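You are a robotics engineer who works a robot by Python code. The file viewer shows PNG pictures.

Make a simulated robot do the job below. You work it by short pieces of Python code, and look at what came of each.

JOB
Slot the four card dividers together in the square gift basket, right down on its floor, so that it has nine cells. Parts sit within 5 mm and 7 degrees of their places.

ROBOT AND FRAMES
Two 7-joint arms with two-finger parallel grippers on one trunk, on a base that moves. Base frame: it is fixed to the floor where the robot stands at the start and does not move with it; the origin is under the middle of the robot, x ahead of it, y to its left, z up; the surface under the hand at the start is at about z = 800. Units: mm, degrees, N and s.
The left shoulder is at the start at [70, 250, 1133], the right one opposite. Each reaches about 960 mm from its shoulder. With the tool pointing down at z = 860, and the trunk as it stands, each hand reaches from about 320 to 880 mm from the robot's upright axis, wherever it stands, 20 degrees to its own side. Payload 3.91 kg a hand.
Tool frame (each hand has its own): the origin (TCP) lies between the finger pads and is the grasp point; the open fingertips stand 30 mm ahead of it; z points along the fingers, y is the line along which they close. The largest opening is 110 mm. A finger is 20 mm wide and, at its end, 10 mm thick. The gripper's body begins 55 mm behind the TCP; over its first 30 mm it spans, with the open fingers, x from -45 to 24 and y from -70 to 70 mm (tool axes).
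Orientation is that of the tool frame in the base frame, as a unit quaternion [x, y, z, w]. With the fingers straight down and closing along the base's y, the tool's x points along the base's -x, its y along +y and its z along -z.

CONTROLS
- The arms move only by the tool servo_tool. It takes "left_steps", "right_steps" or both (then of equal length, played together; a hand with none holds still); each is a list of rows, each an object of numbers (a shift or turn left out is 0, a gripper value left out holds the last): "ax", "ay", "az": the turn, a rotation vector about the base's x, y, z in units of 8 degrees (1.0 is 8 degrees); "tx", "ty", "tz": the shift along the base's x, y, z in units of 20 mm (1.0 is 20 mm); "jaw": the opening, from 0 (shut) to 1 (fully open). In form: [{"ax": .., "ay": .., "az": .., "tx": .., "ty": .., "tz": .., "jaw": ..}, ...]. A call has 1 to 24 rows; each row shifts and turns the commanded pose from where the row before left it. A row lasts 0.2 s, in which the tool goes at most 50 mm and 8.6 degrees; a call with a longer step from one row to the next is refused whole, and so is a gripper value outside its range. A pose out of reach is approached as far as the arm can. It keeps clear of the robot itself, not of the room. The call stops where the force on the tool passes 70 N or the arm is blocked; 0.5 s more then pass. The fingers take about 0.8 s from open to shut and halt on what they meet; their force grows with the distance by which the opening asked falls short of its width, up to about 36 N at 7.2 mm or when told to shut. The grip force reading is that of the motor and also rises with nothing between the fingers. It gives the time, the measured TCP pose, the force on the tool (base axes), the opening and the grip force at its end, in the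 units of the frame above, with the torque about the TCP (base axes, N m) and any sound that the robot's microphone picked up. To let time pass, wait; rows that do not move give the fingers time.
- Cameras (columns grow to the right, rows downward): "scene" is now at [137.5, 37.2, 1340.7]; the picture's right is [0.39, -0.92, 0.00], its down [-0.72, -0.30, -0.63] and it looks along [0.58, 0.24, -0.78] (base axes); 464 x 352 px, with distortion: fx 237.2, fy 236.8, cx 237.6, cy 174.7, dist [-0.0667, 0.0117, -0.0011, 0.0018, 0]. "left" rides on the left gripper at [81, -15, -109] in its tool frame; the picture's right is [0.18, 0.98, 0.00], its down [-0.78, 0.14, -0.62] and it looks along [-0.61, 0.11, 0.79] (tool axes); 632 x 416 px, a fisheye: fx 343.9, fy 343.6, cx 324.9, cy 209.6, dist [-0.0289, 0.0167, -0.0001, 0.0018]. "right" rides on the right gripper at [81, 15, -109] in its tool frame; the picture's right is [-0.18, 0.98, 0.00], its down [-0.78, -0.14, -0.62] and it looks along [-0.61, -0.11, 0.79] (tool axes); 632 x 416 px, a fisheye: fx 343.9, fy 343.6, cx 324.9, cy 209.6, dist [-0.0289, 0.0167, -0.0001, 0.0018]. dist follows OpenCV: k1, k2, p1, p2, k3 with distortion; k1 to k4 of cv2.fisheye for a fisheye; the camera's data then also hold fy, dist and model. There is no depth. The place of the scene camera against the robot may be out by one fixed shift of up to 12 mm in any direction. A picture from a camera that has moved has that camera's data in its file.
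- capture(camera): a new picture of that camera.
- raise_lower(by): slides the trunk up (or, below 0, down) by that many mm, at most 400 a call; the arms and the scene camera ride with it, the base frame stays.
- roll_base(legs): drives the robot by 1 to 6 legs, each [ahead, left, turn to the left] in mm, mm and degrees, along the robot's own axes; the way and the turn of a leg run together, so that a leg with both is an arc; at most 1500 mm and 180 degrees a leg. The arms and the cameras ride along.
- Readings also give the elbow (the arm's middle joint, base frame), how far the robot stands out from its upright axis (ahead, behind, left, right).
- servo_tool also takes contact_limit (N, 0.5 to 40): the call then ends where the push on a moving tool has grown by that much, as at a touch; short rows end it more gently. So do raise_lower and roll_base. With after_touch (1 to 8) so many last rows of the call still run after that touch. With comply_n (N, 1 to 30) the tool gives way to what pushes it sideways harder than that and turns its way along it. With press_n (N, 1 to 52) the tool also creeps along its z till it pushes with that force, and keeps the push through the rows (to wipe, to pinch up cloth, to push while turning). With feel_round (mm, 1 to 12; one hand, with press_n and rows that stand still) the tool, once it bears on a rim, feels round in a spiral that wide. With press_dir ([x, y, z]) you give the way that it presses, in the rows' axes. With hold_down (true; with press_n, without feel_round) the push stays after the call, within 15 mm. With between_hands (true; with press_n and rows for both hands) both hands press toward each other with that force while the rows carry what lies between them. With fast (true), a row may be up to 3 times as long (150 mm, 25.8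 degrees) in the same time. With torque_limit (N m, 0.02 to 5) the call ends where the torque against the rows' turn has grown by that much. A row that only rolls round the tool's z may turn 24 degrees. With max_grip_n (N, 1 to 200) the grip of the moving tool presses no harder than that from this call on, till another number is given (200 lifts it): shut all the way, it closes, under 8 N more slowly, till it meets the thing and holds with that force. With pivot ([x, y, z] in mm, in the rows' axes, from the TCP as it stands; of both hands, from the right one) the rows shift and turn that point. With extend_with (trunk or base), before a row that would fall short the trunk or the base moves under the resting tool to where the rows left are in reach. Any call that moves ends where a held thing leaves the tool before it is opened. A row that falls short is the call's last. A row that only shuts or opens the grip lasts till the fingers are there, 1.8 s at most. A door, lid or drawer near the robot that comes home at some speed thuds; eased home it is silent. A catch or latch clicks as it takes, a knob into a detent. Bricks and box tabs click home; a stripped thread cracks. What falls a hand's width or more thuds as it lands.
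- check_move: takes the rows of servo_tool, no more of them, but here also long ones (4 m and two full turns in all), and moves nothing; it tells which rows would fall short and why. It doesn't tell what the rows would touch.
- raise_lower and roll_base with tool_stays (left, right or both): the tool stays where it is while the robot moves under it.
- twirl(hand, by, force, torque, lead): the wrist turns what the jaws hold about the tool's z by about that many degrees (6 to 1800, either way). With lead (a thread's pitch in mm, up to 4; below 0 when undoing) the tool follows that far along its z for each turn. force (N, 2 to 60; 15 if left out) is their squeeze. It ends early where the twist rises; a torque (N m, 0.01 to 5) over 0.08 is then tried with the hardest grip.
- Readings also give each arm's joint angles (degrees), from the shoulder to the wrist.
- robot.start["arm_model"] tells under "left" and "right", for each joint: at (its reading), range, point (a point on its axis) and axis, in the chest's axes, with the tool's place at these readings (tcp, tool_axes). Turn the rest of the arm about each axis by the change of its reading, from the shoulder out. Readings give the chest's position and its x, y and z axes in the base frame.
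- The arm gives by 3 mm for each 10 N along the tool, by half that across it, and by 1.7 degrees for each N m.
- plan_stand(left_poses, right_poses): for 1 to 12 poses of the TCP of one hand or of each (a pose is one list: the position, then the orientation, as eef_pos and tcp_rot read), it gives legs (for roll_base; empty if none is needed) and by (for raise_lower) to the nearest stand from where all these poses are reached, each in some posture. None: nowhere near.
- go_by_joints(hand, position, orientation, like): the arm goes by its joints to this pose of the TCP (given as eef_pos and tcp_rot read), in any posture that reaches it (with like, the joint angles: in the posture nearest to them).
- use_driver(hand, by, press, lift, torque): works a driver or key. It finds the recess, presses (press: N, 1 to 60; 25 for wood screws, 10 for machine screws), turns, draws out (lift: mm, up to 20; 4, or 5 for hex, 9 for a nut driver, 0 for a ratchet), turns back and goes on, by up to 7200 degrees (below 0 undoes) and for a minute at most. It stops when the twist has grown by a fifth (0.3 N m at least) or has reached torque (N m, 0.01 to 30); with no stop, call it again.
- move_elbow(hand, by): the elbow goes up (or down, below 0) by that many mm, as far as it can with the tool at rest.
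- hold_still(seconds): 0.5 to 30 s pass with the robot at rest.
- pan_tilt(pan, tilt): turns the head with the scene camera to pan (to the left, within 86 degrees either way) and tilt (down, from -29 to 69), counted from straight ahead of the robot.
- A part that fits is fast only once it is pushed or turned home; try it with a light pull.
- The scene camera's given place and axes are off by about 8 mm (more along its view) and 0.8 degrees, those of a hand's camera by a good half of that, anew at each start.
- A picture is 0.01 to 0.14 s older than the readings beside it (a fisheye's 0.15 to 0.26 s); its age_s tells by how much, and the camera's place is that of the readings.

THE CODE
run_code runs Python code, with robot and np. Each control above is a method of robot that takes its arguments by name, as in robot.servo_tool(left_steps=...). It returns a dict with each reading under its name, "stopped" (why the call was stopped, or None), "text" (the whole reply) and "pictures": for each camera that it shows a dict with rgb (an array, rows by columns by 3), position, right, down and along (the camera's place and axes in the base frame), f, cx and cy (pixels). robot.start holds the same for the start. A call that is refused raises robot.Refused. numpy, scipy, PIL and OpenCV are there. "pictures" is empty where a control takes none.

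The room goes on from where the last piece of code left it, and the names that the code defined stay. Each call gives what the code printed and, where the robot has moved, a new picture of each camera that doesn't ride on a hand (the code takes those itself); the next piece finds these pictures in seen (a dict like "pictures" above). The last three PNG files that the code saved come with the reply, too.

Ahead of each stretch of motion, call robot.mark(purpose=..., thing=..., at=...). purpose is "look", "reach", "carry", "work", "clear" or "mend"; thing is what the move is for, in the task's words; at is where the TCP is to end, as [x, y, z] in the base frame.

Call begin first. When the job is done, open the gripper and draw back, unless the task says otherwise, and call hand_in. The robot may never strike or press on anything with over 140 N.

Request:
begin()

```text
The code runs in /workdir/runs/start0.
clock: 0.0
left_eef_pos: [402.3, 465.5, 1079.8]
left_tcp_rot: [-0.001, 1.0, 0.0, -0.001]
left_contact_force: [-0.5, -1.0, 0.4]
left_moment: [-0.02, 0.02, -0.01]
left_gripper_width: 110.3
left_finger_force: 0.0
left_joint angles: [6.5, 100.2, 10.5, 120.9, 107.5, -99.0, 32.7]
left_elbow: [82.1, 643.4, 1210.3]
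right_eef_pos: [540.1, -25.3, 1065.2]
right_tcp_rot: [0.001, 1.0, -0.001, -0.001]
right_contact_force: [-0.1, -0.2, 0.9]
right_moment: [0.01, -0.01, 0.01]
right_gripper_width: 110.0
right_finger_force: 0.0
right_joint angles: [84.7, 17.8, -64.4, 98.9, -91.7, 114.4, -100.4]
right_elbow: [456.7, -353.4, 1104.4]
trunk travel left (down, up): [-568.0, 372.0]
robot x, y, heading: [1.7, -0.8, -0.3]
stands out: [586.0, 290.0, 724.0, 428.0]
chest position: [4.3, 1.5, 1132.7]
chest axes: [[1.0, 0.0, -0.0032], [0.0, 1.0, -0.0016], [0.0032, 0.0016, 1.0]]
head pan, tilt: [22.9, 51.0]
at 0 s; pictures: scene
```

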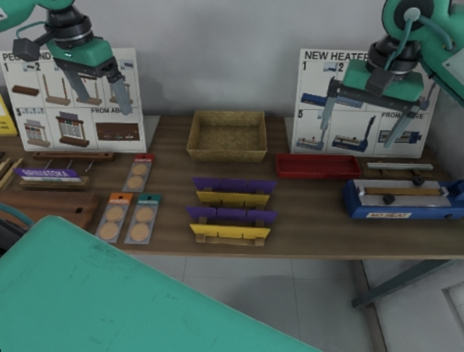

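```python
from PIL import Image
import cv2, json
print(robot.start.keys())
print(robot.start['text'])
def up(p,name,box=None,s=3):
    im=Image.fromarray(p['rgb'])
    if box: im=im.crop(box)
    im=im.resize((im.width*s,im.height*s),Image.BICUBIC); im.save(name)
P={}
for c in ['scene','left','right']:
    r=robot.capture(camera=c); p=r['pictures'][c]; P[c]=p
    print({k:v for k,v in p.items() if k!='rgb'})
up(P['scene'],'s.png',(160,95,310,260),7)
up(P['left'],'l.png',None,2); up(P['right'],'r.png',None,2)
print(robot.start['arm_model'])
```

```text
dict_keys(['stopped', 'text', 'clock', 'left_eef_pos', 'left_tcp_rot', 'left_contact_force', 'left_moment', 'left_gripper_width', 'left_finger_force', 'left_joint angles', 'left_elbow', 'right_eef_pos', 'right_tcp_rot', 'right_contact_force', 'right_moment', 'right_gripper_width', 'right_finger_force', 'right_joint angles', 'right_elbow', 'trunk travel left (down, up)', 'robot x, y, heading', 'stands out', 'chest position', 'chest axes', 'head pan, tilt', 'pictures', 'arm_model'])
clock: 0.0
left_eef_pos: [402.3, 465.5, 1079.8]
left_tcp_rot: [-0.001, 1.0, 0.0, -0.001]
left_contact_force: [-0.5, -1.0, 0.4]
left_moment: [-0.02, 0.02, -0.01]
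left_gripper_width: 110.3
left_finger_force: 0.0
left_joint angles: [6.5, 100.2, 10.5, 120.9, 107.5, -99.0, 32.7]
left_elbow: [82.1, 643.4, 1210.3]
right_eef_pos: [540.1, -25.3, 1065.2]
right_tcp_rot: [0.001, 1.0, -0.001, -0.001]
right_contact_force: [-0.1, -0.2, 0.9]
right_moment: [0.01, -0.01, 0.01]
right_gripper_width: 110.0
right_finger_force: 0.0
right_joint angles: [84.7, 17.8, -64.4, 98.9, -91.7, 114.4, -100.4]
right_elbow: [456.7, -353.4, 1104.4]
trunk travel left (down, up): [-568.0, 372.0]
robot x, y, heading: [1.7, -0.8, -0.3]
stands out: [586.0, 290.0, 724.0, 428.0]
chest position: [4.3, 1.5, 1132.7]
chest axes: [[1.0, 0.0, -0.0032], [0.0, 1.0, -0.0016], [0.0032, 0.0016, 1.0]]
head pan, tilt: [22.9, 51.0]
{'position': array([ 137.5,   37.2, 1340.7]), 'right': array([ 3.890e-01, -9.213e-01,  2.000e-04]), 'down': array([-0.7178, -0.3032, -0.6267]), 'along': array([ 0.5774,  0.2436, -0.7792]), 'f': 237.2, 'cx': 237.6, 'cy': 174.7, 'fy': 236.8, 'dist': array([-0.0667,  0.0117, -0.0011,  0.0018,  0.    ]), 'model': 'radial', 'age_s': 0.05}
{'position': array([ 322.9,  450.9, 1191.7]), 'right': array([-0.1799,  0.9837, -0.    ]), 'down': array([0.7756, 0.1418, 0.6152]), 'along': array([ 0.6051,  0.1106, -0.7884]), 'f': 343.9, 'cx': 324.9, 'cy': 209.6, 'fy': 343.6, 'dist': array([-0.0289,  0.0167, -0.0001,  0.0018]), 'model': 'fisheye', 'age_s': 0.195}
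{'position': array([ 457.8,  -10.3, 1174.8]), 'right': array([ 0.1787,  0.9839, -0.0011]), 'down': array([ 0.7754, -0.1401,  0.6157]), 'along': array([ 0.6057, -0.1108, -0.7879]), 'f': 343.9, 'cx': 324.9, 'cy': 209.6, 'fy': 343.6, 'dist': array([-0.0289,  0.0167, -0.0001,  0.0018]), 'model': 'fisheye', 'age_s': 0.161}
{'left': {'at': [6.47, 100.23, 10.47, 120.86, 107.53, -98.97, 32.67], 'range': [[-66.0, 170.0], [-23.0, 147.0], [-147.0, 147.0], [2.0, 144.0], [-164.0, 164.0], [-115.0, 115.0], [-172.0, 172.0]], 'point': [[66.3, 172.6, 0.8], [66.3, 248.2, 0.9], [63.9, 366.3, 22.3], [77.2, 641.1, 78.0], [185.1, 594.6, 102.8], [394.2, 460.6, 142.8], [394.5, 460.7, 87.8]], 'axis': [[0.0, -1.0, -0.0016], [0.9933, -0.0002, 0.1158], [0.0206, -0.9838, -0.178], [0.2926, 0.1761, -0.9399], [-0.8313, 0.5327, -0.1589], [-0.5389, -0.8424, -0.005], [-0.0053, -0.0026, 1.0]], 'slides': [False, False, False, False, False, False, False], 'tcp': [395.3, 461.0, -47.2], 'tool_axes': [[-1.0, -0.0011, -0.0053], [-0.0011, 1.0, 0.0026], [0.0053, 0.0026, -1.0]]}, 'right': {'at': [84.67, 17.76, -64.42, 98.89, -91.7, 114.35, -100.4], 'range': [[-66.0, 170.0], [-23.0, 147.0], [-147.0, 147.0], [2.0, 144.0], [-164.0, 164.0], [-115.0, 115.0], [-172.0, 172.0]], 'point': [[66.3, -176.2, 0.3], [66.3, -251.8, 0.2], [180.2, -288.4, -10.1], [452.0, -356.6, -26.0], [490.9, -253.9, 22.7], [531.7, -28.7, 127.1], [532.1, -28.6, 72.1]], 'axis': [[0.0, -1.0, -0.0016], [-0.0896, 0.0016, -0.996], [0.9485, -0.3049, -0.0858], [-0.0503, -0.4126, 0.9095], [0.1623, 0.8952, 0.4151], [-0.9835, 0.1806, -0.0051], [0.0055, 0.002, -1.0]], 'slides': [False, False, False, False, False, False, False], 'tcp': [532.8, -28.3, -62.9], 'tool_axes': [[-1.0, 0.0001, -0.0055], [0.0001, 1.0, 0.002], [0.0055, 0.002, -1.0]]}}
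at 0 s; pictures: s.png, l.png, r.png
```

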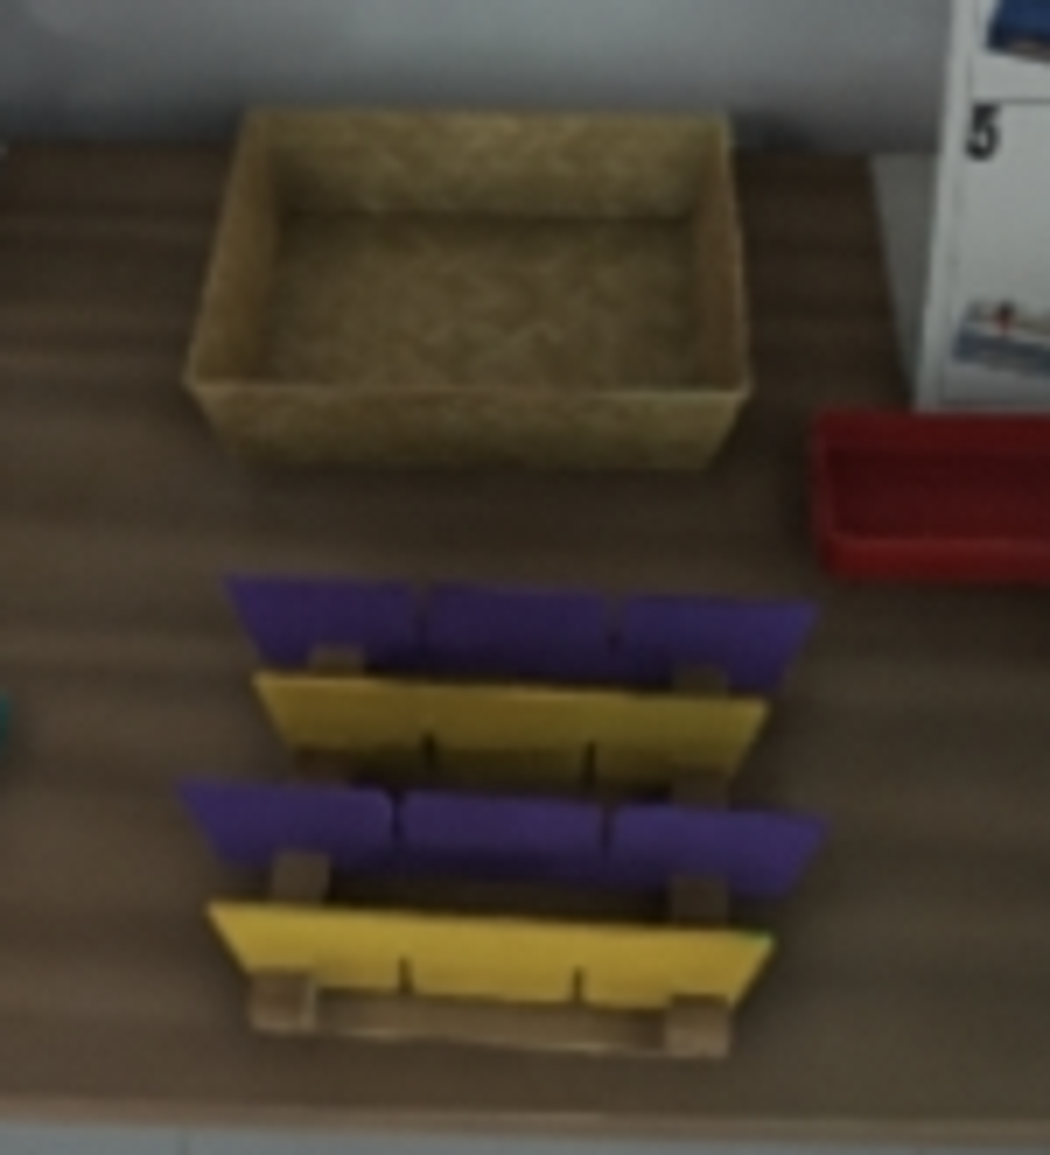

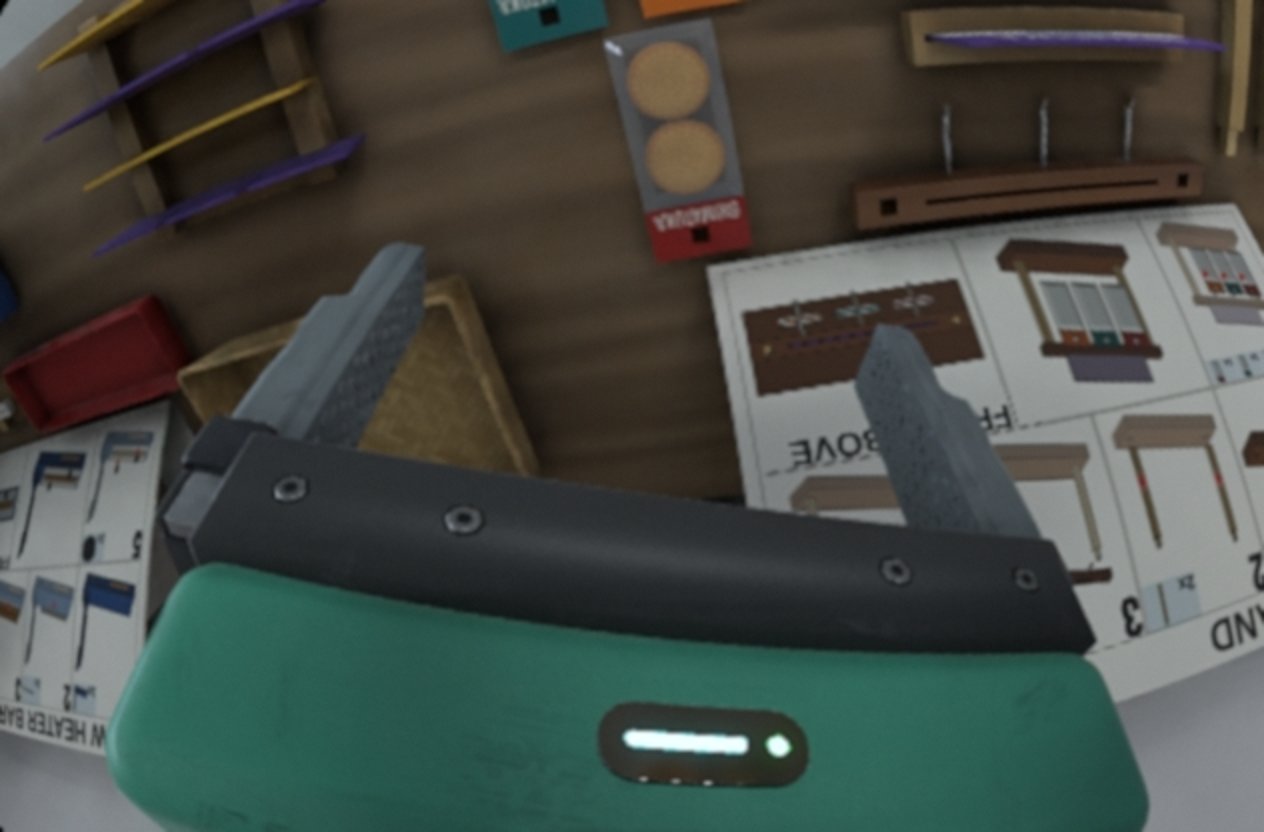

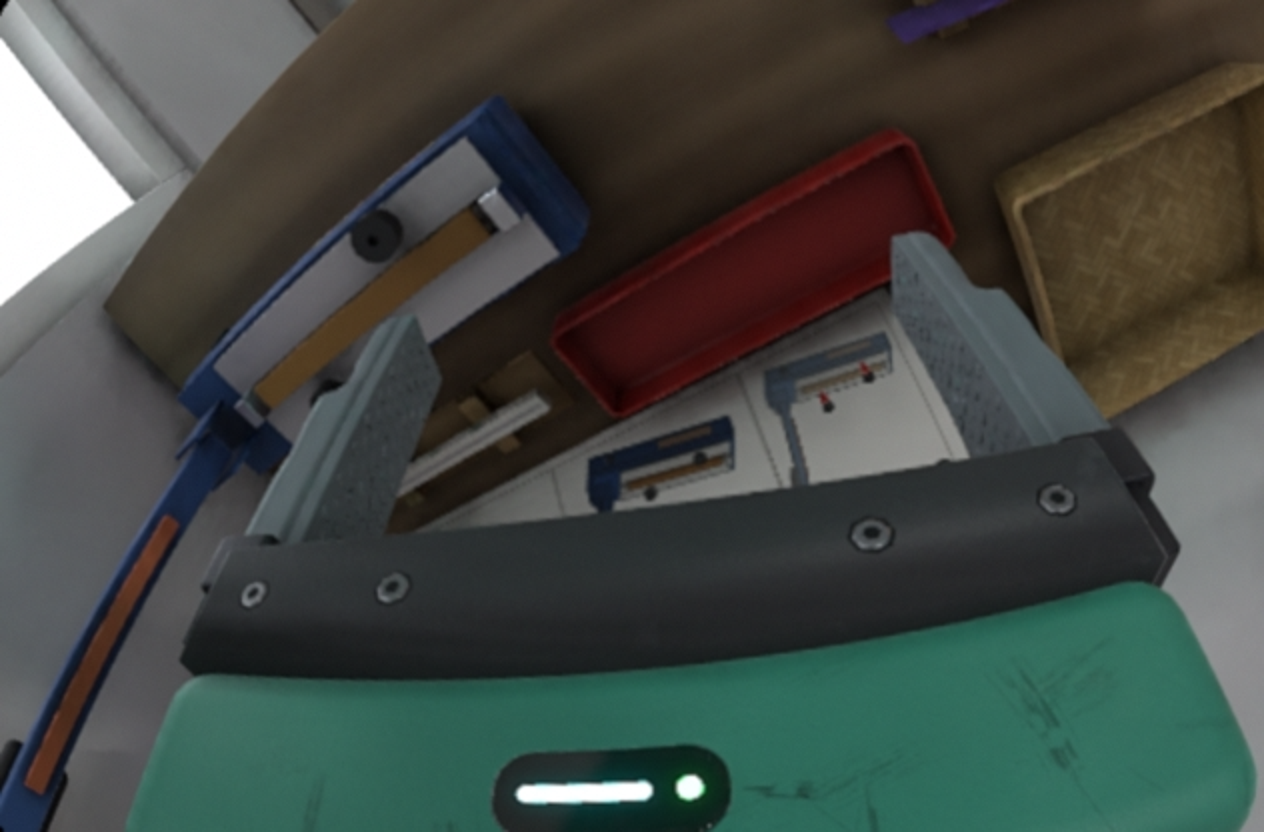

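```python
from scipy.spatial.transform import Rotation as Rot
def ray(p,u,v):
    K=np.array([[p['f'],0,p['cx']],[0,p['fy'],p['cy']],[0,0,1.]])
    pt=np.array([[[u,v]]],float)
    if p['model']=='fisheye': n=cv2.fisheye.undistortPoints(pt,K,np.array(p['dist'],float))[0,0]
    else: n=cv2.undistortPoints(pt,K,np.array(p['dist'],float))[0,0]
    d=n[0]*np.array(p['right'])+n[1]*np.array(p['down'])+np.array(p['along'])
    return np.array(p['position'],float),d/np.linalg.norm(d)
def atz(p,u,v,z):
    o,d=ray(p,u,v); return o+d*(z-o[2])/d[2]
def proj(p,X):
    X=np.atleast_2d(np.array(X,float))-p['position']
    c=np.stack([X@p['right'],X@p['down'],X@p['along']],1)
    if p['model']=='fisheye':
        r=np.hypot(c[:,0],c[:,1]); th=np.arctan2(r,c[:,2]); k=p['dist']
        td=th*(1+k[0]*th**2+k[1]*th**4+k[2]*th**6+k[3]*th**8)
        s=td/np.maximum(r,1e-9); x=c[:,0]*s; y=c[:,1]*s
    else:
        x=c[:,0]/c[:,2]; y=c[:,1]/c[:,2]; k1,k2,p1,p2,k3=p['dist']; r2=x*x+y*y
        f=1+k1*r2+k2*r2**2+k3*r2**3
        x,y=x*f+2*p1*x*y+p2*(r2+2*x*x), y*f+p1*(r2+2*y*y)+2*p2*x*y
    return np.stack([x*p['f']+p['cx'],y*p['fy']+p['cy']],1)
def tri(*obs):
    A=np.zeros((3,3));b=np.zeros(3);R=[]
    for p,u,v in obs:
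        o,d=ray(p,u,v); M=np.eye(3)-np.outer(d,d); A+=M;b+=M@o;R.append((o,M))
    X=np.linalg.solve(A,b); return X,[round(float(np.linalg.norm(M@(X-o))),1) for o,M in R]
def cap(c,n=6):
    ps=[robot.capture(camera=c)['pictures'][c] for i in range(n)]
    p=dict(ps[-1]); p['rgb']=np.clip(np.mean([q['rgb'].astype(float) for q in ps],0),0,255).round().astype(np.uint8); return p
from PIL import ImageDraw
def view(p,name,box=None,s=4,gain=1.0,grid=10,pts=None,lines=None,gamma=0.75):
    a=np.clip(((p['rgb']/255.)**gamma)*255*gain,0,255).astype(np.uint8)
    im=Image.fromarray(a)
    if box is None: box=(0,0,im.width,im.height)
    im=im.crop(box); im=im.resize((im.width*s,im.height*s),Image.BICUBIC)
    d=ImageDraw.Draw(im)
    f=lambda u,v:((u+0.5-box[0])*s,(v+0.5-box[1])*s)
    if grid:
        for u in range(-(-box[0]//grid)*grid,box[2],grid):
            x=f(u,0)[0]; d.line([(x,0),(x,8)],fill='white'); d.text((x+2,8),str(u),fill='white')
        for v in range(-(-box[1]//grid)*grid,box[3],grid):
            y=f(0,v)[1]; d.line([(0,y),(8,y)],fill='white'); d.text((10,y-5),str(v),fill='white')
    if pts is not None:
        for u,v in pts:
            x,y=f(u,v); d.ellipse([x-2,y-2,x+2,y+2],outline='red')
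    if lines is not None:
        for L in lines:
            L=np.array(L,float); Q=np.concatenate([np.linspace(L[i],L[i+1],20) for i in range(len(L)-1)])
            d.line([f(*q) for q in proj(p,Q)],fill=(0,255,255))
    im.save(name)
np.set_printoptions(precision=2,suppress=True,linewidth=150)
S0=cap('scene',8); L0=cap('left'); R0=cap('right')
print(robot.capture(camera='scene')['text'])
view(S0,'s.png',(175,100,290,255),8)
view(L0,'l.png',(0,0,290,250),4,grid=20)
view(R0,'r.png',(420,0,632,230),5,grid=20)
```

```text
taken
at 0 s; pictures: s.png, l.png, r.png
```

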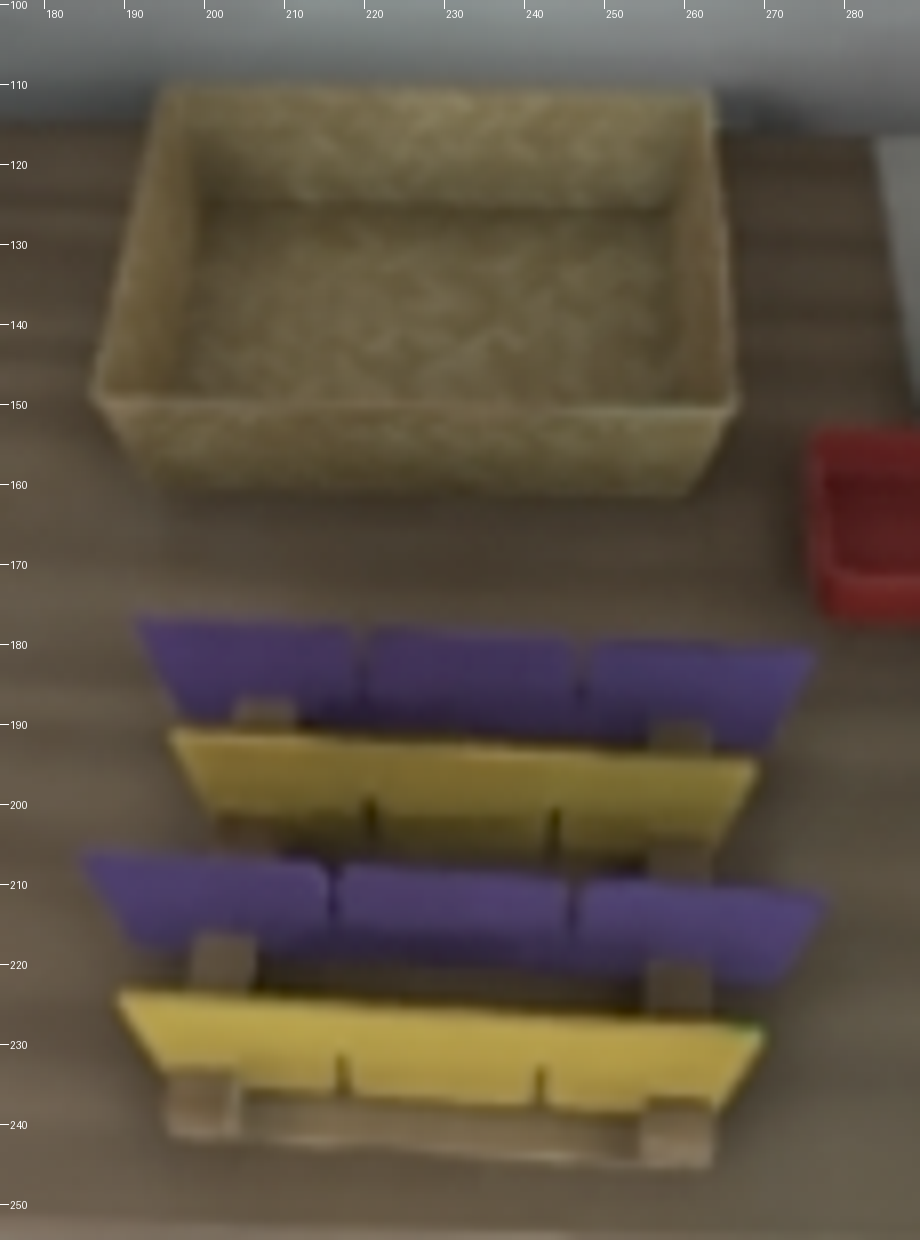

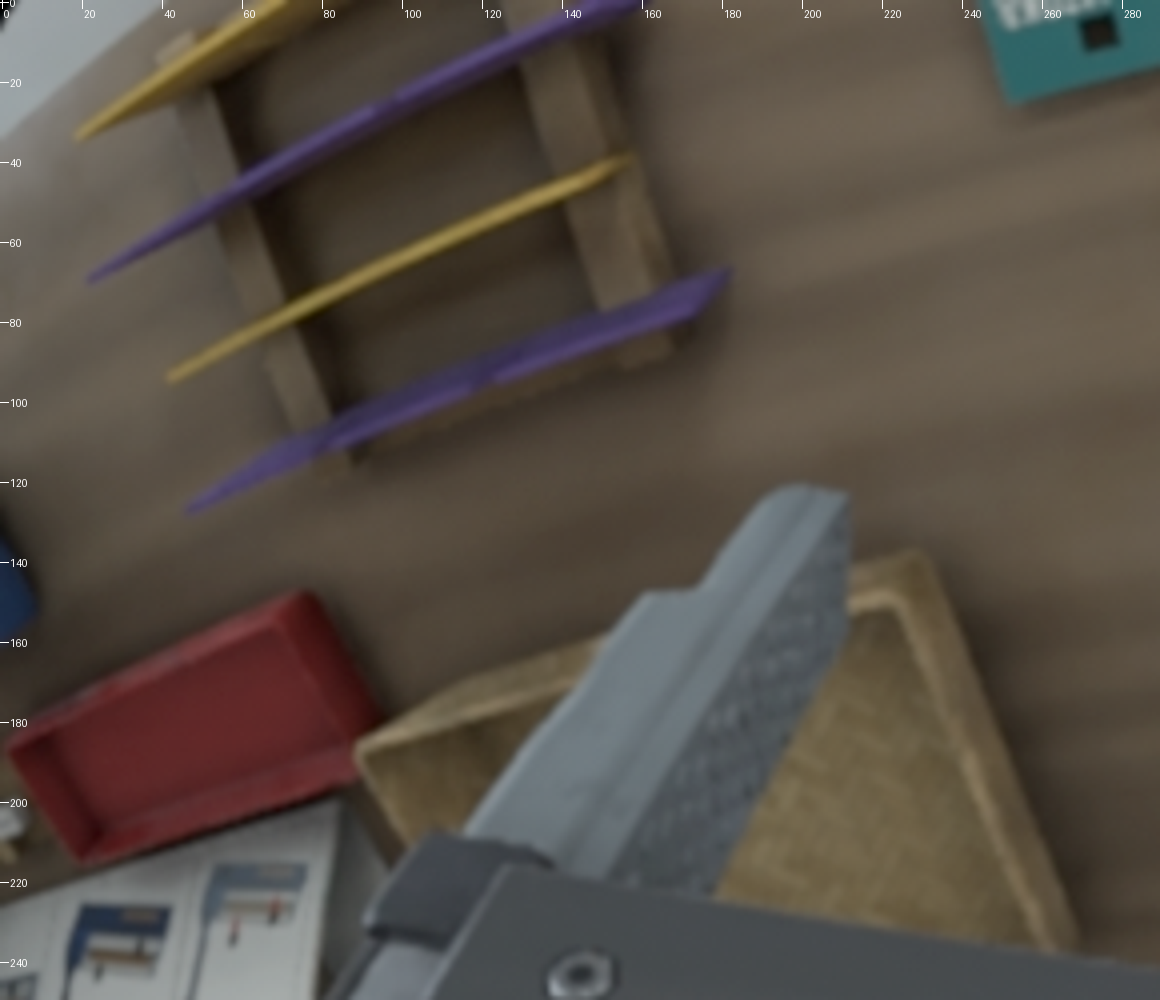

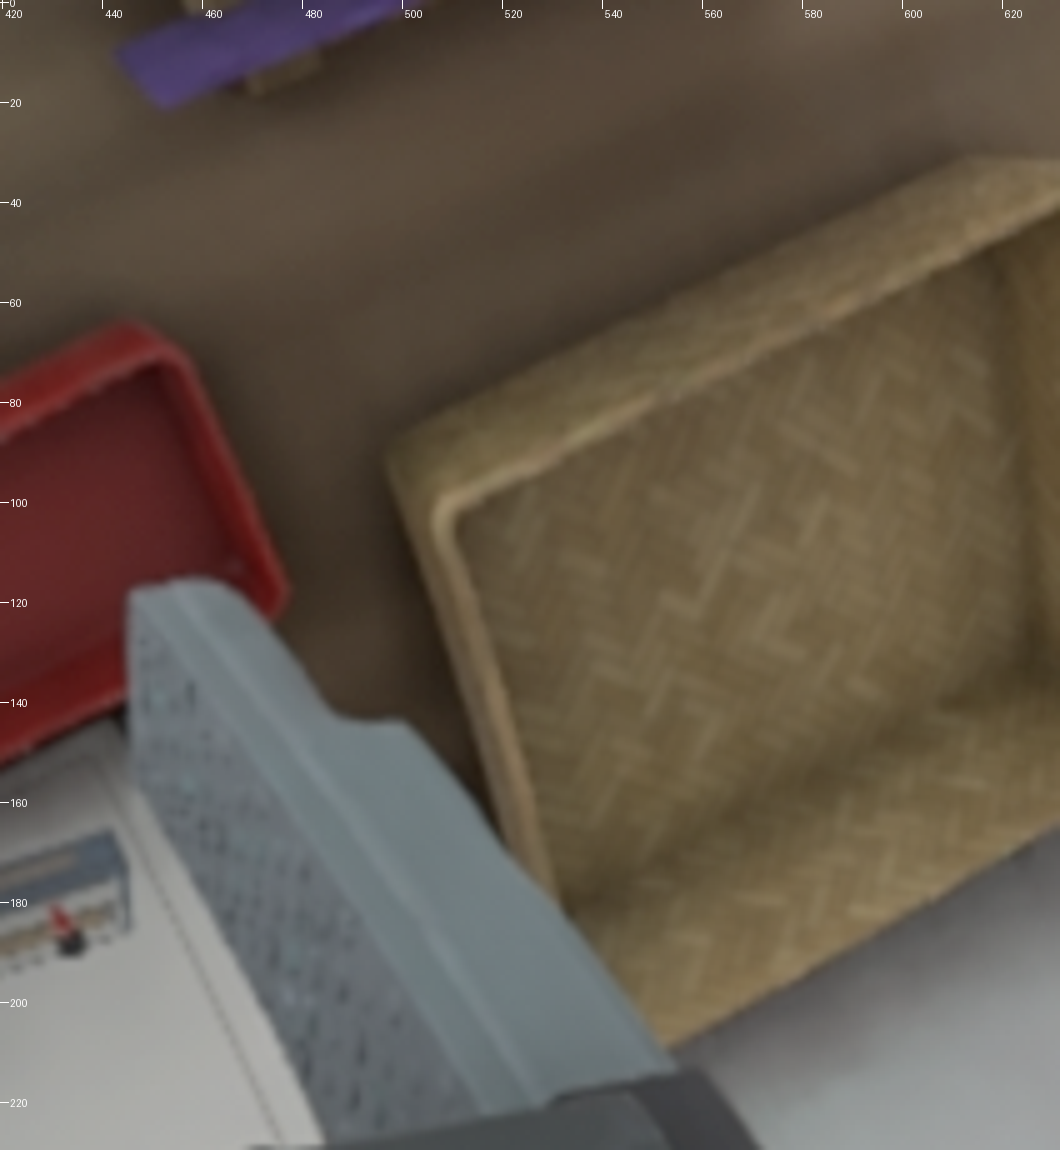

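```python
print('basket NR',tri((S0,266.5,150.5),(L0,88.5,186),(R0,506,101)))
print('basket NL',tri((S0,186,149.3),(L0,223,147)))
print('P2 R',tri((S0,276.5,180.7),(L0,45.5,127.5),(R0,452.5,21)))
print('P2 L',tri((S0,191,176.5),(L0,172.5,78)))
print('P2 Lb',tri((S0,197,189.5),(L0,182,66.5)))
print('P2 Rb',tri((S0,270,193.5),(R0,442.5,10)))
print('Y2 R',tri((S0,269,194.7),(L0,41,94)))
print('Y2 L',tri((S0,195.7,191.2),(L0,146,44)))
print('P1 R',tri((S0,278,211.5),(L0,21,69.5)))
print('Y1 R',tri((S0,270,228),(L0,18.5,33.5)))
for z in (850,860):
    B=[atz(S0,u,v,z) for u,v in [(186,149.5),(266.5,151),(263.5,111),(194.5,110.3)]]
    print(np.array(B),[np.linalg.norm(B[i]-B[i-1]) for i in range(4)])
    for pts in ([(191,176.7),(219.8,178),(247,179.3),(276.5,180.7)],[(195.7,191.2),(269,194.7)],[(184.3,206.3),(216,208),(246,209.7),(278,211.5)],[(189,223.6),(270,228.2)]):
        Q=np.array([atz(S0,u,v,z) for u,v in pts]); d=Q[0]-Q[-1]; print(Q.mean(0),np.linalg.norm(np.diff(Q,axis=0),axis=1),np.linalg.norm(d),np.degrees(np.arctan2(d[1],d[0])))
print([atz(S0,u,v,800) for u,v in [(194,160.5),(260,161.3),(199,124.3),(258.5,125.3)]])
```

```text
basket NR (array([600.01, 155.4 , 856.87]), [11.8, 5.9, 8.4])
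basket NL (array([522.79, 365.51, 850.31]), [5.8, 5.8])
P2 R (array([510.5 ,  96.45, 856.59]), [9.4, 5.1, 7.0])
P2 L (array([443.1 , 302.85, 848.63]), [4.6, 4.6])
P2 Lb (array([444.29, 293.11, 794.31]), [3.6, 3.6])
P2 Rb (array([496.19,  98.6 , 824.95]), [3.5, 3.5])
Y2 R (array([469.14,  94.6 , 847.44]), [4.3, 4.3])
Y2 L (array([405.95, 268.81, 847.97]), [5.4, 5.4])
P1 R (array([432.98,  59.89, 846.42]), [3.8, 3.8])
Y1 R (array([383.6 ,  64.39, 847.  ]), [4.6, 4.6])
[[529.51 366.09 850.  ]
 [614.71 147.92 850.  ]
 [792.38 217.9  850.  ]
 [704.93 437.26 850.  ]] [np.float64(189.30965985828252), np.float64(234.21210496350315), np.float64(190.9517511869661), np.float64(236.14719086196786)]
[484.48 195.58 850.  ] [76.68 71.48 76.89] 225.04011450925873 109.51666449919037
[441.62 180.44 850.  ] [184.13] 184.13336637909796 109.62970295360414
[398.27 164.74 850.  ] [76.97 71.75 75.8 ] 224.52281095396094 109.30829751501587
[355.85 150.1  850.  ] [184.73] 184.73204990083056 109.43787202478832
[[521.52 359.38 860.  ]
 [604.99 145.66 860.  ]
 [779.03 214.22 860.  ]
 [693.37 429.11 860.  ]] [np.float64(185.4517087708913), np.float64(229.43908468709185), np.float64(187.06033583773095), np.float64(231.33473537262677)]
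[477.41 192.35 860.  ] [75.11 70.02 75.32] 220.45401068799808 109.51666449919036
[435.42 177.52 860.  ] [180.38] 180.3809032370744 109.62970295360417
[392.96 162.14 860.  ] [75.41 70.29 74.25] 219.94724928789287 109.30829751501587
[351.4 147.8 860. ] [180.97] 180.9673861571821 109.43787202478835
[array([537.65, 352.  , 800.  ]), array([613.53, 163.52, 800.  ]), array([696.6 , 422.01, 800.  ]), array([773.05, 225.48, 800.  ])]
at 0 s; pictures: none, as the robot has not moved
```

```python
r=robot.capture(camera='left'); print({k:v for k,v in r.items() if k!='pictures'})
view(S0,'s.png',None,3,grid=20)
# gripper body extents in tool frame
T0=np.array(robot.start['left_eef_pos']); Q0=Rot.from_quat(robot.start['left_tcp_rot'])
for u,v in [(55,370),(573,400),(100,283),(547,320),(80,260)]:
    o,d=ray(L0,u,v); o=Q0.inv().apply(o-T0); d=Q0.inv().apply(d)
    print((u,v),[o+d*(x-o[0])/d[0] for x in (10,24,35)])
print('table back',atz(S0,180,115.5,800),atz(S0,280,116.5,800))
print('table front',atz(S0,180,253,800),atz(S0,400,259,800))
print('poster', atz(S0,145,152,800),atz(L0,354,133,800), atz(S0,292,153,800),atz(R0,440,144,800))
```

```text
{'stopped': None, 'text': 'taken', 'taken': ''}
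(55, 370) [array([ 10.  , -62.25, -92.45]), array([ 24.  , -52.64, -96.33]), array([ 35.  , -45.09, -99.37])]
(573, 400) [array([ 10.  ,  68.97, -92.1 ]), array([ 24.  ,  52.21, -96.04]), array([ 35.  ,  39.03, -99.15])]
(100, 283) [array([ 10.  , -61.01, -65.67]), array([ 24.  , -51.65, -74.93]), array([ 35.  , -44.3 , -82.21])]
(547, 320) [array([ 10.  ,  71.37, -62.88]), array([ 24.  ,  54.12, -72.7 ]), array([ 35.  ,  40.57, -80.42])]
(80, 260) [array([ 10.  , -71.05, -59.87]), array([ 24.  , -59.67, -70.3 ]), array([ 35.  , -50.73, -78.49])]
table back [714.39 512.19 800.  ] [851.37 169.78 800.  ]
table front [269.23 238.83 800.  ] [ 451.77 -241.94  800.  ]
poster [508.53 516.69 800.  ] [497.14 519.8  800.  ] [686.57  81.87 800.  ] [668.26  98.8  800.  ]
at 0 s; pictures: s.png
```

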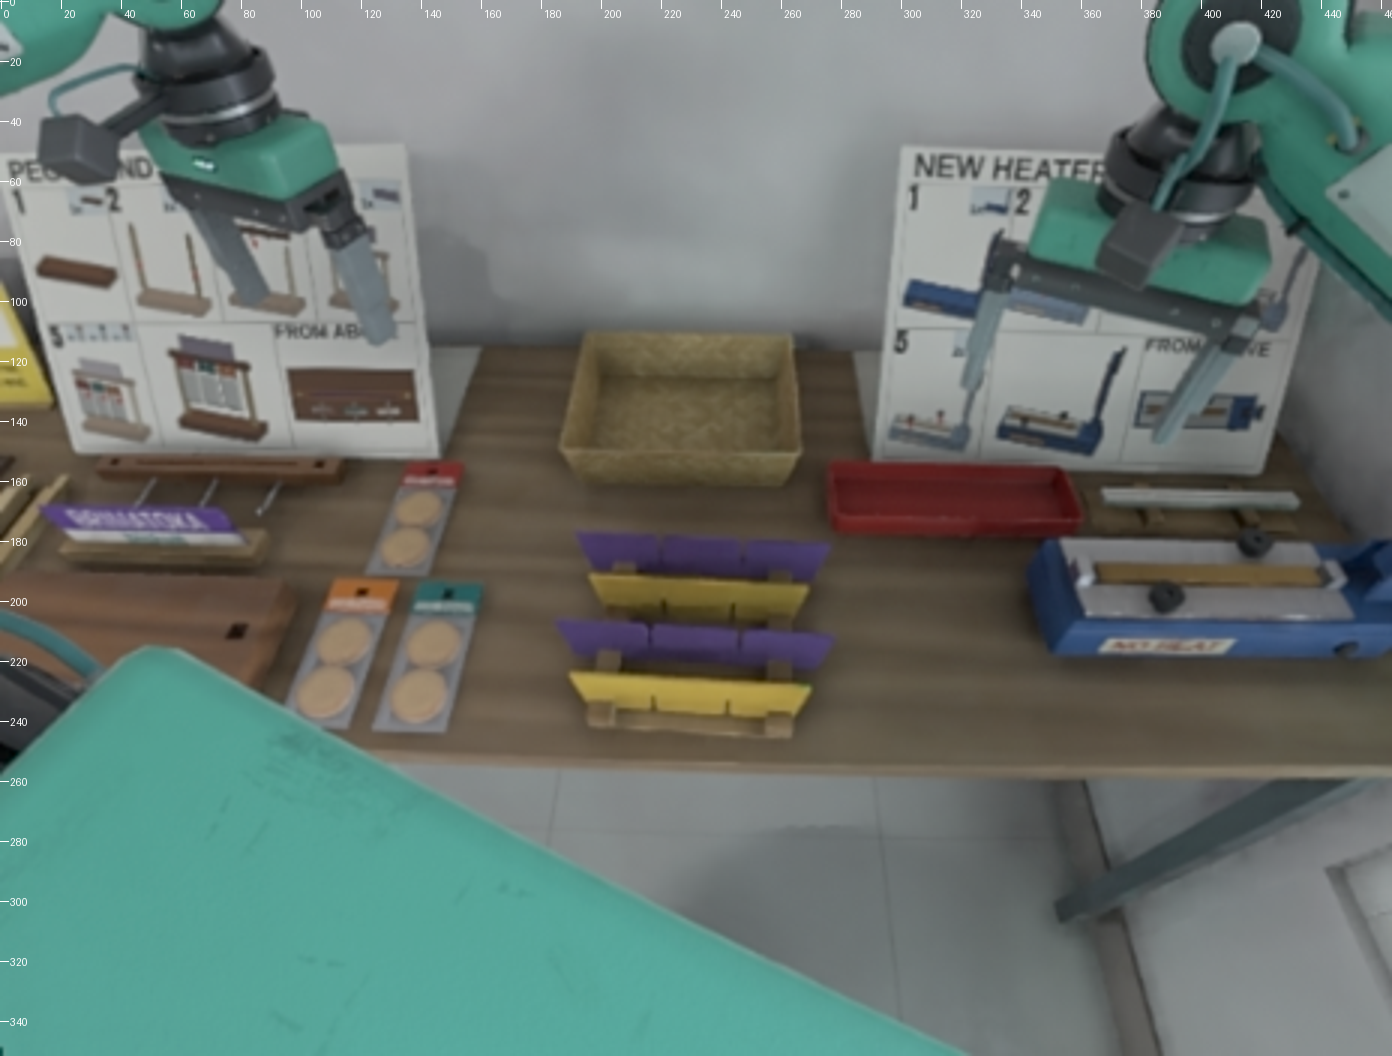

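```python
ST=dict(robot.start)
def Rdown(a):  # tool x points along heading a (deg), fingers down
    c,s=np.cos(np.radians(a)),np.sin(np.radians(a))
    x=np.array([c,s,0]);z=np.array([0,0,-1.]);return Rot.from_matrix(np.stack([x,np.cross(z,x),z],1))
def pose(h='left'): return np.array(ST[h+'_eef_pos'],float),Rot.from_quat(ST[h+'_tcp_rot'])
def mkrows(ps,Rs,jaws=None):
    rows=[]
    for i in range(1,len(ps)):
        d=(ps[i]-ps[i-1])/20; w=np.degrees((Rs[i]*Rs[i-1].inv()).as_rotvec())/8
        r=dict(tx=d[0],ty=d[1],tz=d[2],ax=w[0],ay=w[1],az=w[2]); r={k:float(v) for k,v in r.items()}
        if jaws is not None and jaws[i] is not None: r['jaw']=float(jaws[i])
        rows.append(r)
    return rows
def ease(n):
    t=np.linspace(0,1,n+1); return 0.5*t+0.5*(3*t*t-2*t**3)
def line(p1,R1=None,n=8,jaw=None,start=None):
    p0,R0_=start or pose(); R1=R0_ if R1 is None else R1; p1=np.array(p1,float)
    w=(R1*R0_.inv()).as_rotvec(); s=ease(n)
    return mkrows([p0+(p1-p0)*k for k in s],[Rot.from_rotvec(w*k)*R0_ for k in s],[jaw]*(n+1))
def show(r):
    p,R=pose(); M=R.as_matrix()
    print('stop',r['stopped'],'| t',r.get('clock'),'pos',p,'head',round(np.degrees(np.arctan2(M[1,0],M[0,0])),2),'zaxis(deg)',np.degrees(M[:2,2]),'F',r['left_contact_force'],'M',r['left_moment'],'w',r['left_gripper_width'],'gf',r['left_finger_force'])
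def go(rows,**k):
    r=robot.servo_tool(left_steps=rows,**k); ST.update(r); show(r); return r
A=(np.array([440,335,1000.]),Rdown(118))
B=(np.array([478,197,855.]),Rdown(109.4)); C=(np.array([680,300,855.]),Rdown(111.4)); D=(np.array([350,150,855.]),Rdown(109.4)); E=(np.array([665,255,855.]),Rdown(201.4))
rows=line(*A,n=1)+line(*B,n=1,start=A)+line(*C,n=1,start=B)+line(*D,n=1,start=C)+line(*E,n=1,start=D)
print(robot.check_move(left_steps=rows)['text'])
robot.mark(purpose='reach',thing='first purple card divider',at=[478,197,855])
r=go(line(*A,n=10,jaw=0.27)); print(r['text'])
L1=cap('left'); L1['tcp']=pose()
view(L1,'l.png',None,2,grid=20)
print(L1['position'],pose()[1].inv().apply(L1['position']-pose()[0]))
```

```text
left hand would fall short: row 3, 4, 5 (row 3: joint 1, 2 at its end (1 is at the shoulder); short by 35.0 mm and 0.0 degrees; another posture of the arm reaches the last pose; with extend_with the robot looks for a place from which the rows are in reach)
stop None | t 3.1 pos [ 438.5  333.9 1001.5] head 117.9 zaxis(deg) [ 0.33 -0.33] F [0.5, -0.4, -0.3] M [0.01, 0.0, 0.0] w 30.3 gf 0.1
clock: 3.1
left_eef_pos: [438.5, 333.9, 1001.5]
left_tcp_rot: [0.516, 0.857, -0.001, 0.004]
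left_contact_force: [0.5, -0.4, -0.3]
left_moment: [0.01, 0.0, 0.0]
left_gripper_width: 30.3
left_finger_force: 0.1
left_joint angles: [-29.5, 120.8, 28.7, 127.5, 108.9, -70.3, -12.5]
left_elbow: [192.0, 587.9, 1308.6]
right_eef_pos: [539.9, -25.3, 1065.4]
right_tcp_rot: [0.001, 1.0, -0.001, -0.001]
right_contact_force: [-0.5, -0.1, 0.3]
right_moment: [0.02, -0.03, 0.0]
right_gripper_width: 110.0
right_finger_force: 0.1
right_joint angles: [84.7, 17.7, -64.4, 98.9, -91.6, 114.4, -100.3]
right_elbow: [456.6, -352.3, 1107.4]
left joints allow a turn about the tool's z of: [160.0, -200.0]
trunk travel left (down, up): [-568.0, 372.0]
robot x, y, heading: [1.7, -0.8, -0.3]
stands out: [586.0, 290.0, 677.0, 428.0]
chest position: [4.6, 1.1, 1132.7]
chest axes: [[1.0, 0.0, -0.0035], [0.0, 1.0, -0.0012], [0.0035, 0.0012, 1.0]]
head pan, tilt: [22.9, 51.0]
[ 387.2  399.9 1112.3] [  81.46  -14.19 -111.48]
at 3 s; pictures: scene, l.png
```

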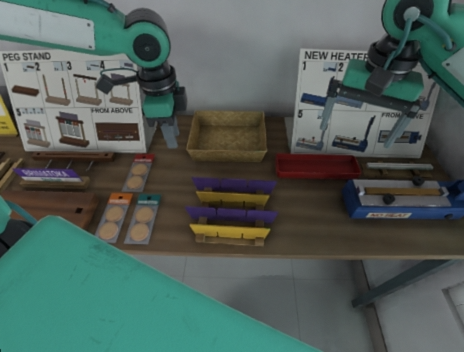

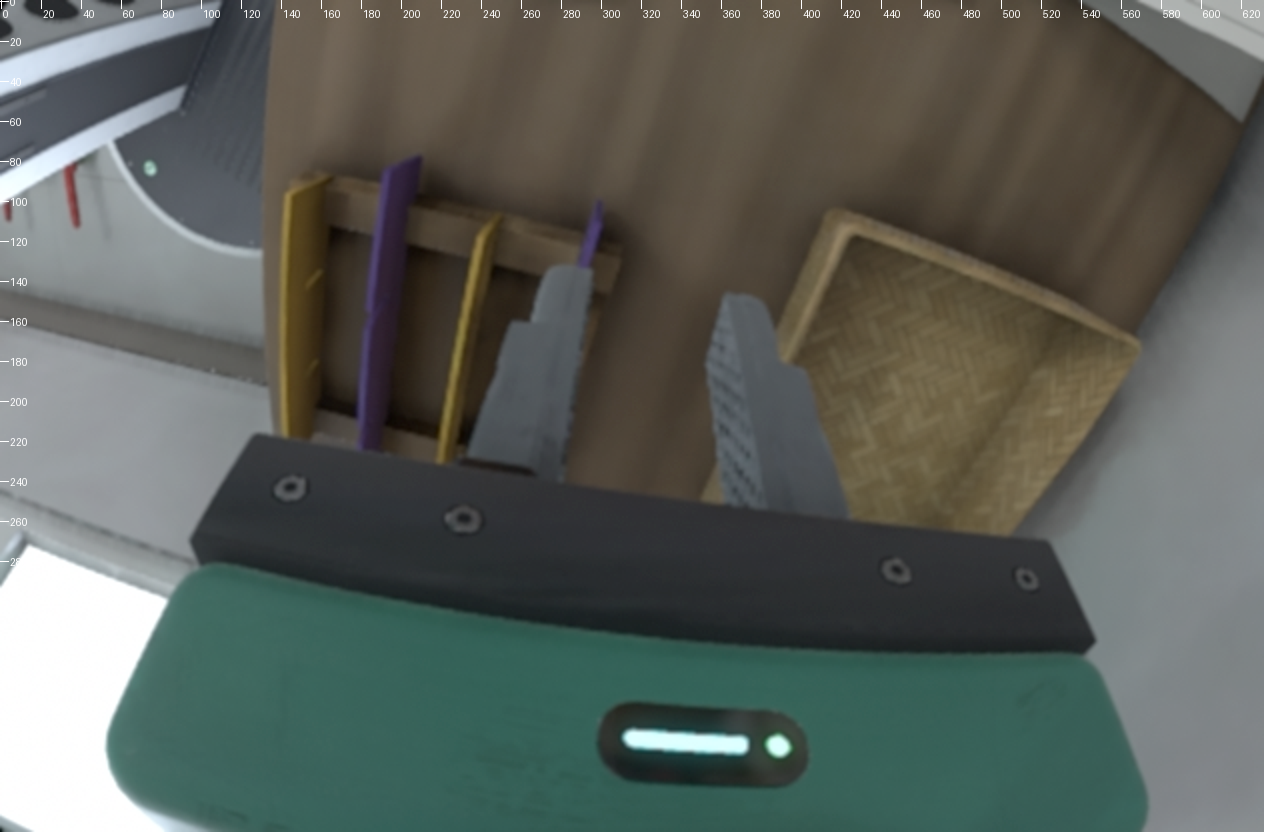

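```python
from scipy.optimize import least_squares
AM=robot.start['arm_model']['left']
def fk(q,st=None):
    st=st or ST
    R=np.eye(3);t=np.zeros(3);pts=[]
    for i in range(7):
        a=np.array(AM['axis'][i]);a=a/np.linalg.norm(a);p=np.array(AM['point'][i])
        pts.append(R@p+t)
        Ri=Rot.from_rotvec(a*np.radians(q[i]-AM['at'][i])).as_matrix()
        t=R@(p-Ri@p)+t;R=R@Ri
    Cx=np.array(st['chest axes']).T;c=np.array(st['chest position'])
    return Cx@(R@np.array(AM['tcp'])+t)+c,Rot.from_matrix(Cx@R@np.array(AM['tool_axes']).T),[Cx@p+c for p in pts]
p,R,pts=fk(ST['left_joint angles']);print(p,R.as_quat(),pts[3])
rg=np.array(AM['range'])
def ik(p,R,q0,ez=None):
    def f(q):
        a,b,pts=fk(q); r=[*(a-p),*(np.degrees((b*R.inv()).as_rotvec())*5),*(0.003*(q-q0))]
        if ez is not None: r.append(0.05*(pts[3][2]-ez))
        return r
    s=least_squares(f,np.clip(q0,rg[:,0]+1,rg[:,1]-1),bounds=(rg[:,0],rg[:,1])); return s.x,np.linalg.norm(s.fun[:6]),fk(s.x)[2][3]
for nm,T in zip('ABCDE',[A,B,C,D,E]):
    for ez in (1050,1120,1200,1280):
        print(nm,ez,*ik(*T,np.array([45,60,45,100,100,-90,0.]),ez))
up_=lambda T,z:(np.array([T[0][0],T[0][1],z]),T[1])
seq=[pose(),up_(B,920),B,up_(B,930),up_(C,930),C,up_(C,930),up_(D,930),D,up_(D,930),up_(E,930),E]
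rows=mkrows([s[0] for s in seq],[s[1] for s in seq])
print(robot.check_move(left_steps=rows))
```

```text
[ 435.3   332.13 1004.23] [0.52 0.86 0.   0.  ] [ 191.18  587.9  1310.03]
A 1050 [  57.75   65.22  -41.88  126.51   90.13 -112.25   -6.23] 0.00023462103520786688 [ 230.86  606.98 1049.9 ]
A 1120 [  82.14   71.3   -71.06  126.51   94.84 -100.7    -6.76] 0.00022654121976869199 [ 216.55  622.19 1119.73]
A 1200 [ 119.47   70.78 -113.64  126.5   100.11  -87.98   -8.43] 0.0007066809915953737 [ 204.51  621.   1199.61]
A 1280 [ 144.04   62.92 -143.69  126.49  106.12  -75.11  -11.46] 0.00093052168245062 [ 197.03  600.05 1279.73]
B 1050 [ 71.98  49.11 -83.06 120.11  76.45 -89.98  -0.32] 0.000260865951888509 [ 334.89  538.83 1049.86]
B 1120 [  88.12   48.61 -102.31  120.11   81.91  -78.78    1.82] 0.00028896002908022125 [ 349.74  536.56 1119.82]
B 1200 [ 104.86   43.77 -122.77  120.1    88.25  -65.37    3.03] 0.0003409011908066932 [ 364.14  513.89 1199.8 ]
B 1280 [ 118.36   34.37 -140.68  120.1    96.16  -50.29    2.34] 0.0004038034161281248 [ 375.13  464.64 1279.78]
C 1050 [ 73.57  42.01 -76.62  79.59  77.67 -89.92 -32.44] 0.0002268096279977377 [ 369.79  502.64 1049.85]
C 1120 [  88.18   42.29 -100.39   79.58   90.78  -78.3   -31.27] 0.00029483305719247535 [ 379.79  503.97 1119.79]
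C 1200 [ 103.76   36.95 -127.28   79.58  107.6   -64.35  -33.65] 0.000456505962742306 [ 393.6   477.06 1199.71]
C 1280 [ 113.     28.56 -147.     79.59  124.88  -53.3   -40.  ] 0.04204418759226272 [ 405.71  430.94 1257.01]
D 1050 [ 73.66  45.48 -91.22 138.89  72.74 -90.17  22.9 ] 0.0004026031433172016 [ 353.62  520.57 1049.86]
D 1120 [  88.57   43.77 -106.93  138.89   75.61  -79.11   26.04] 0.00042927990894160446 [ 372.75  512.27 1119.84]
D 1200 [ 103.79   38.38 -123.12  138.88   78.38  -65.89   29.23] 0.0004820977865344615 [ 388.15  484.56 1199.83]
D 1280 [ 116.7    29.3  -137.16  138.88   80.86  -51.11   32.39] 0.000568523742256467 [ 395.12  433.15 1279.81]
E 1050 [ 74.16  39.9  -78.39  83.72  77.84 -89.91  63.98] 0.0002714504461119347 [ 379.28  491.   1049.85]
E 1120 [  88.25   40.02 -100.41   83.71   89.91  -78.35   65.22] 0.0002995037828265597 [ 389.65  491.52 1119.8 ]
E 1200 [ 103.34   34.94 -125.27   83.71  105.27  -64.47   63.27] 0.0003492523721846923 [ 401.76  465.01 1199.76]
E 1280 [ 114.16   25.15 -147.     83.71  124.49  -51.22   56.04] 0.022419452617355506 [ 412.4   409.44 1267.93]
{'stopped': None, 'text': 'left hand would fall short: row 5, 8, 11 (row 5: joint 1, 2 at its end (1 is at the shoulder); short by 39.0 mm and 0.0 degrees; another posture of the arm reaches the last pose; with extend_with the robot looks for a place from which the rows are in reach)', 'left hand would fall short': 'row 5, 8, 11 (row 5: joint 1, 2 at its end (1 is at the shoulder); short by 39.0 mm and 0.0 degrees; another posture of the arm reaches the last pose; with extend_with the robot looks for a place from which the rows are in reach)', 'pictures': {}}
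at 3 s; pictures: scene
```

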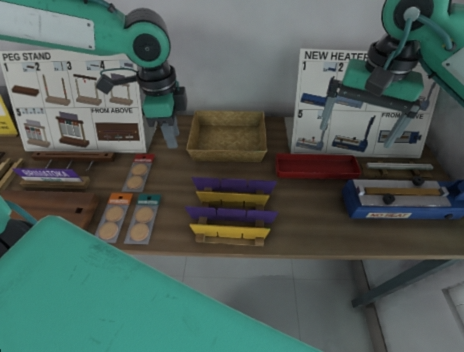

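```python
q0=np.array(ST['left_joint angles'])
for tgt,ez in [((468,222,945),1130),((468,222,945),1200),((468,222,945),1060)]:
    q1,e,el=ik(np.array(tgt,float),Rdown(109.4),np.array([88,48,-100,120,82,-80,0.]),ez); print(q1,e,el)
    for k in np.linspace(0,1,9):
        p,R,pts=fk(q0+(q1-q0)*k); print('  ',p,R.as_matrix()[:,2],pts[3])
view(L1,'l.png',(120,60,330,250),6,grid=10)
view(L1,'l2.png',(330,80,590,280),5,grid=10)
```

```text
[ 89.16  54.21 -88.67 123.93  89.93 -90.78  -0.89] 4.482291557383103e-05 [ 321.    562.17 1130.02]
   [ 435.3   332.13 1004.23] [ 0.01 -0.   -1.  ] [ 191.18  587.9  1310.03]
   [ 422.91  391.32 1005.2 ] [ 0.04 -0.03 -1.  ] [ 129.61  617.01 1280.63]
   [409.79 420.63 989.46] [ 0.05 -0.1  -0.99] [  90.68  637.19 1230.95]
   [405.79 419.34 964.75] [ 0.05 -0.19 -0.98] [  80.41  647.78 1172.49]
   [413.13 391.95 941.63] [ 0.03 -0.26 -0.96] [  99.56  648.54 1118.18]
   [427.62 347.23 927.83] [-0.   -0.3  -0.95] [ 143.48  639.64 1080.1 ]
   [443.1  296.47 925.41] [-0.04 -0.27 -0.96] [ 203.05  621.64 1067.25]
   [456.13 251.38 931.99] [-0.04 -0.17 -0.98] [ 266.4   595.45 1084.12]
   [468. 222. 945.] [ 0. -0. -1.] [ 321.    562.17 1130.02]
[ 106.44   52.59 -109.07  123.93   95.01  -79.62   -1.38] 3.817383029852106e-05 [ 320.21  555.59 1199.97]
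   [ 435.3   332.13 1004.23] [ 0.01 -0.   -1.  ] [ 191.18  587.9  1310.03]
   [ 422.25  392.97 1004.37] [ 0.05 -0.05 -1.  ] [ 123.75  617.9  1280.64]
   [409.93 418.19 985.82] [ 0.07 -0.15 -0.99] [  83.52  638.3  1227.7 ]
   [409.17 407.65 959.2 ] [ 0.08 -0.27 -0.96] [  77.58  648.37 1166.72]
   [419.91 368.79 937.34] [ 0.05 -0.36 -0.93] [ 105.22  647.95 1114.7 ]
   [434.77 315.   927.08] [ 0.01 -0.4  -0.92] [ 158.12  637.43 1086.35]
   [446.92 262.66 927.15] [-0.04 -0.35 -0.94] [ 222.38  617.7  1090.94]
   [456.11 227.69 933.06] [-0.05 -0.22 -0.98] [ 281.57  589.97 1130.57]
   [468. 222. 945.] [ 0.  0. -1.] [ 320.21  555.59 1199.97]
[  72.06   52.12  -68.45  123.94   84.82 -101.98   -1.4 ] 9.06048024164653e-05 [ 320.76  553.74 1060.06]
   [ 435.3   332.13 1004.23] [ 0.01 -0.   -1.  ] [ 191.18  587.9  1310.03]
   [ 423.31  389.5  1004.99] [ 0.03 -0.02 -1.  ] [ 134.58  617.41 1277.55]
   [409.85 420.88 990.57] [ 0.04 -0.06 -1.  ] [  97.71  637.66 1227.39]
   [403.78 425.3  967.12] [ 0.03 -0.13 -0.99] [  85.68  648.01 1168.42]
   [408.34 405.54 943.52] [ 0.01 -0.19 -0.98] [  99.86  648.18 1110.82]
   [421.55 367.43 927.43] [-0.02 -0.23 -0.97] [ 137.69  638.24 1064.53]
   [438.54 318.73 922.78] [-0.05 -0.21 -0.98] [ 193.09  618.65 1037.73]
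   [454.7  267.75 929.46] [-0.05 -0.13 -0.99] [ 257.41  590.14 1035.69]
   [468. 222. 945.] [ 0. -0. -1.] [ 320.76  553.74 1060.06]
at 3 s; pictures: l.png, l2.png
```

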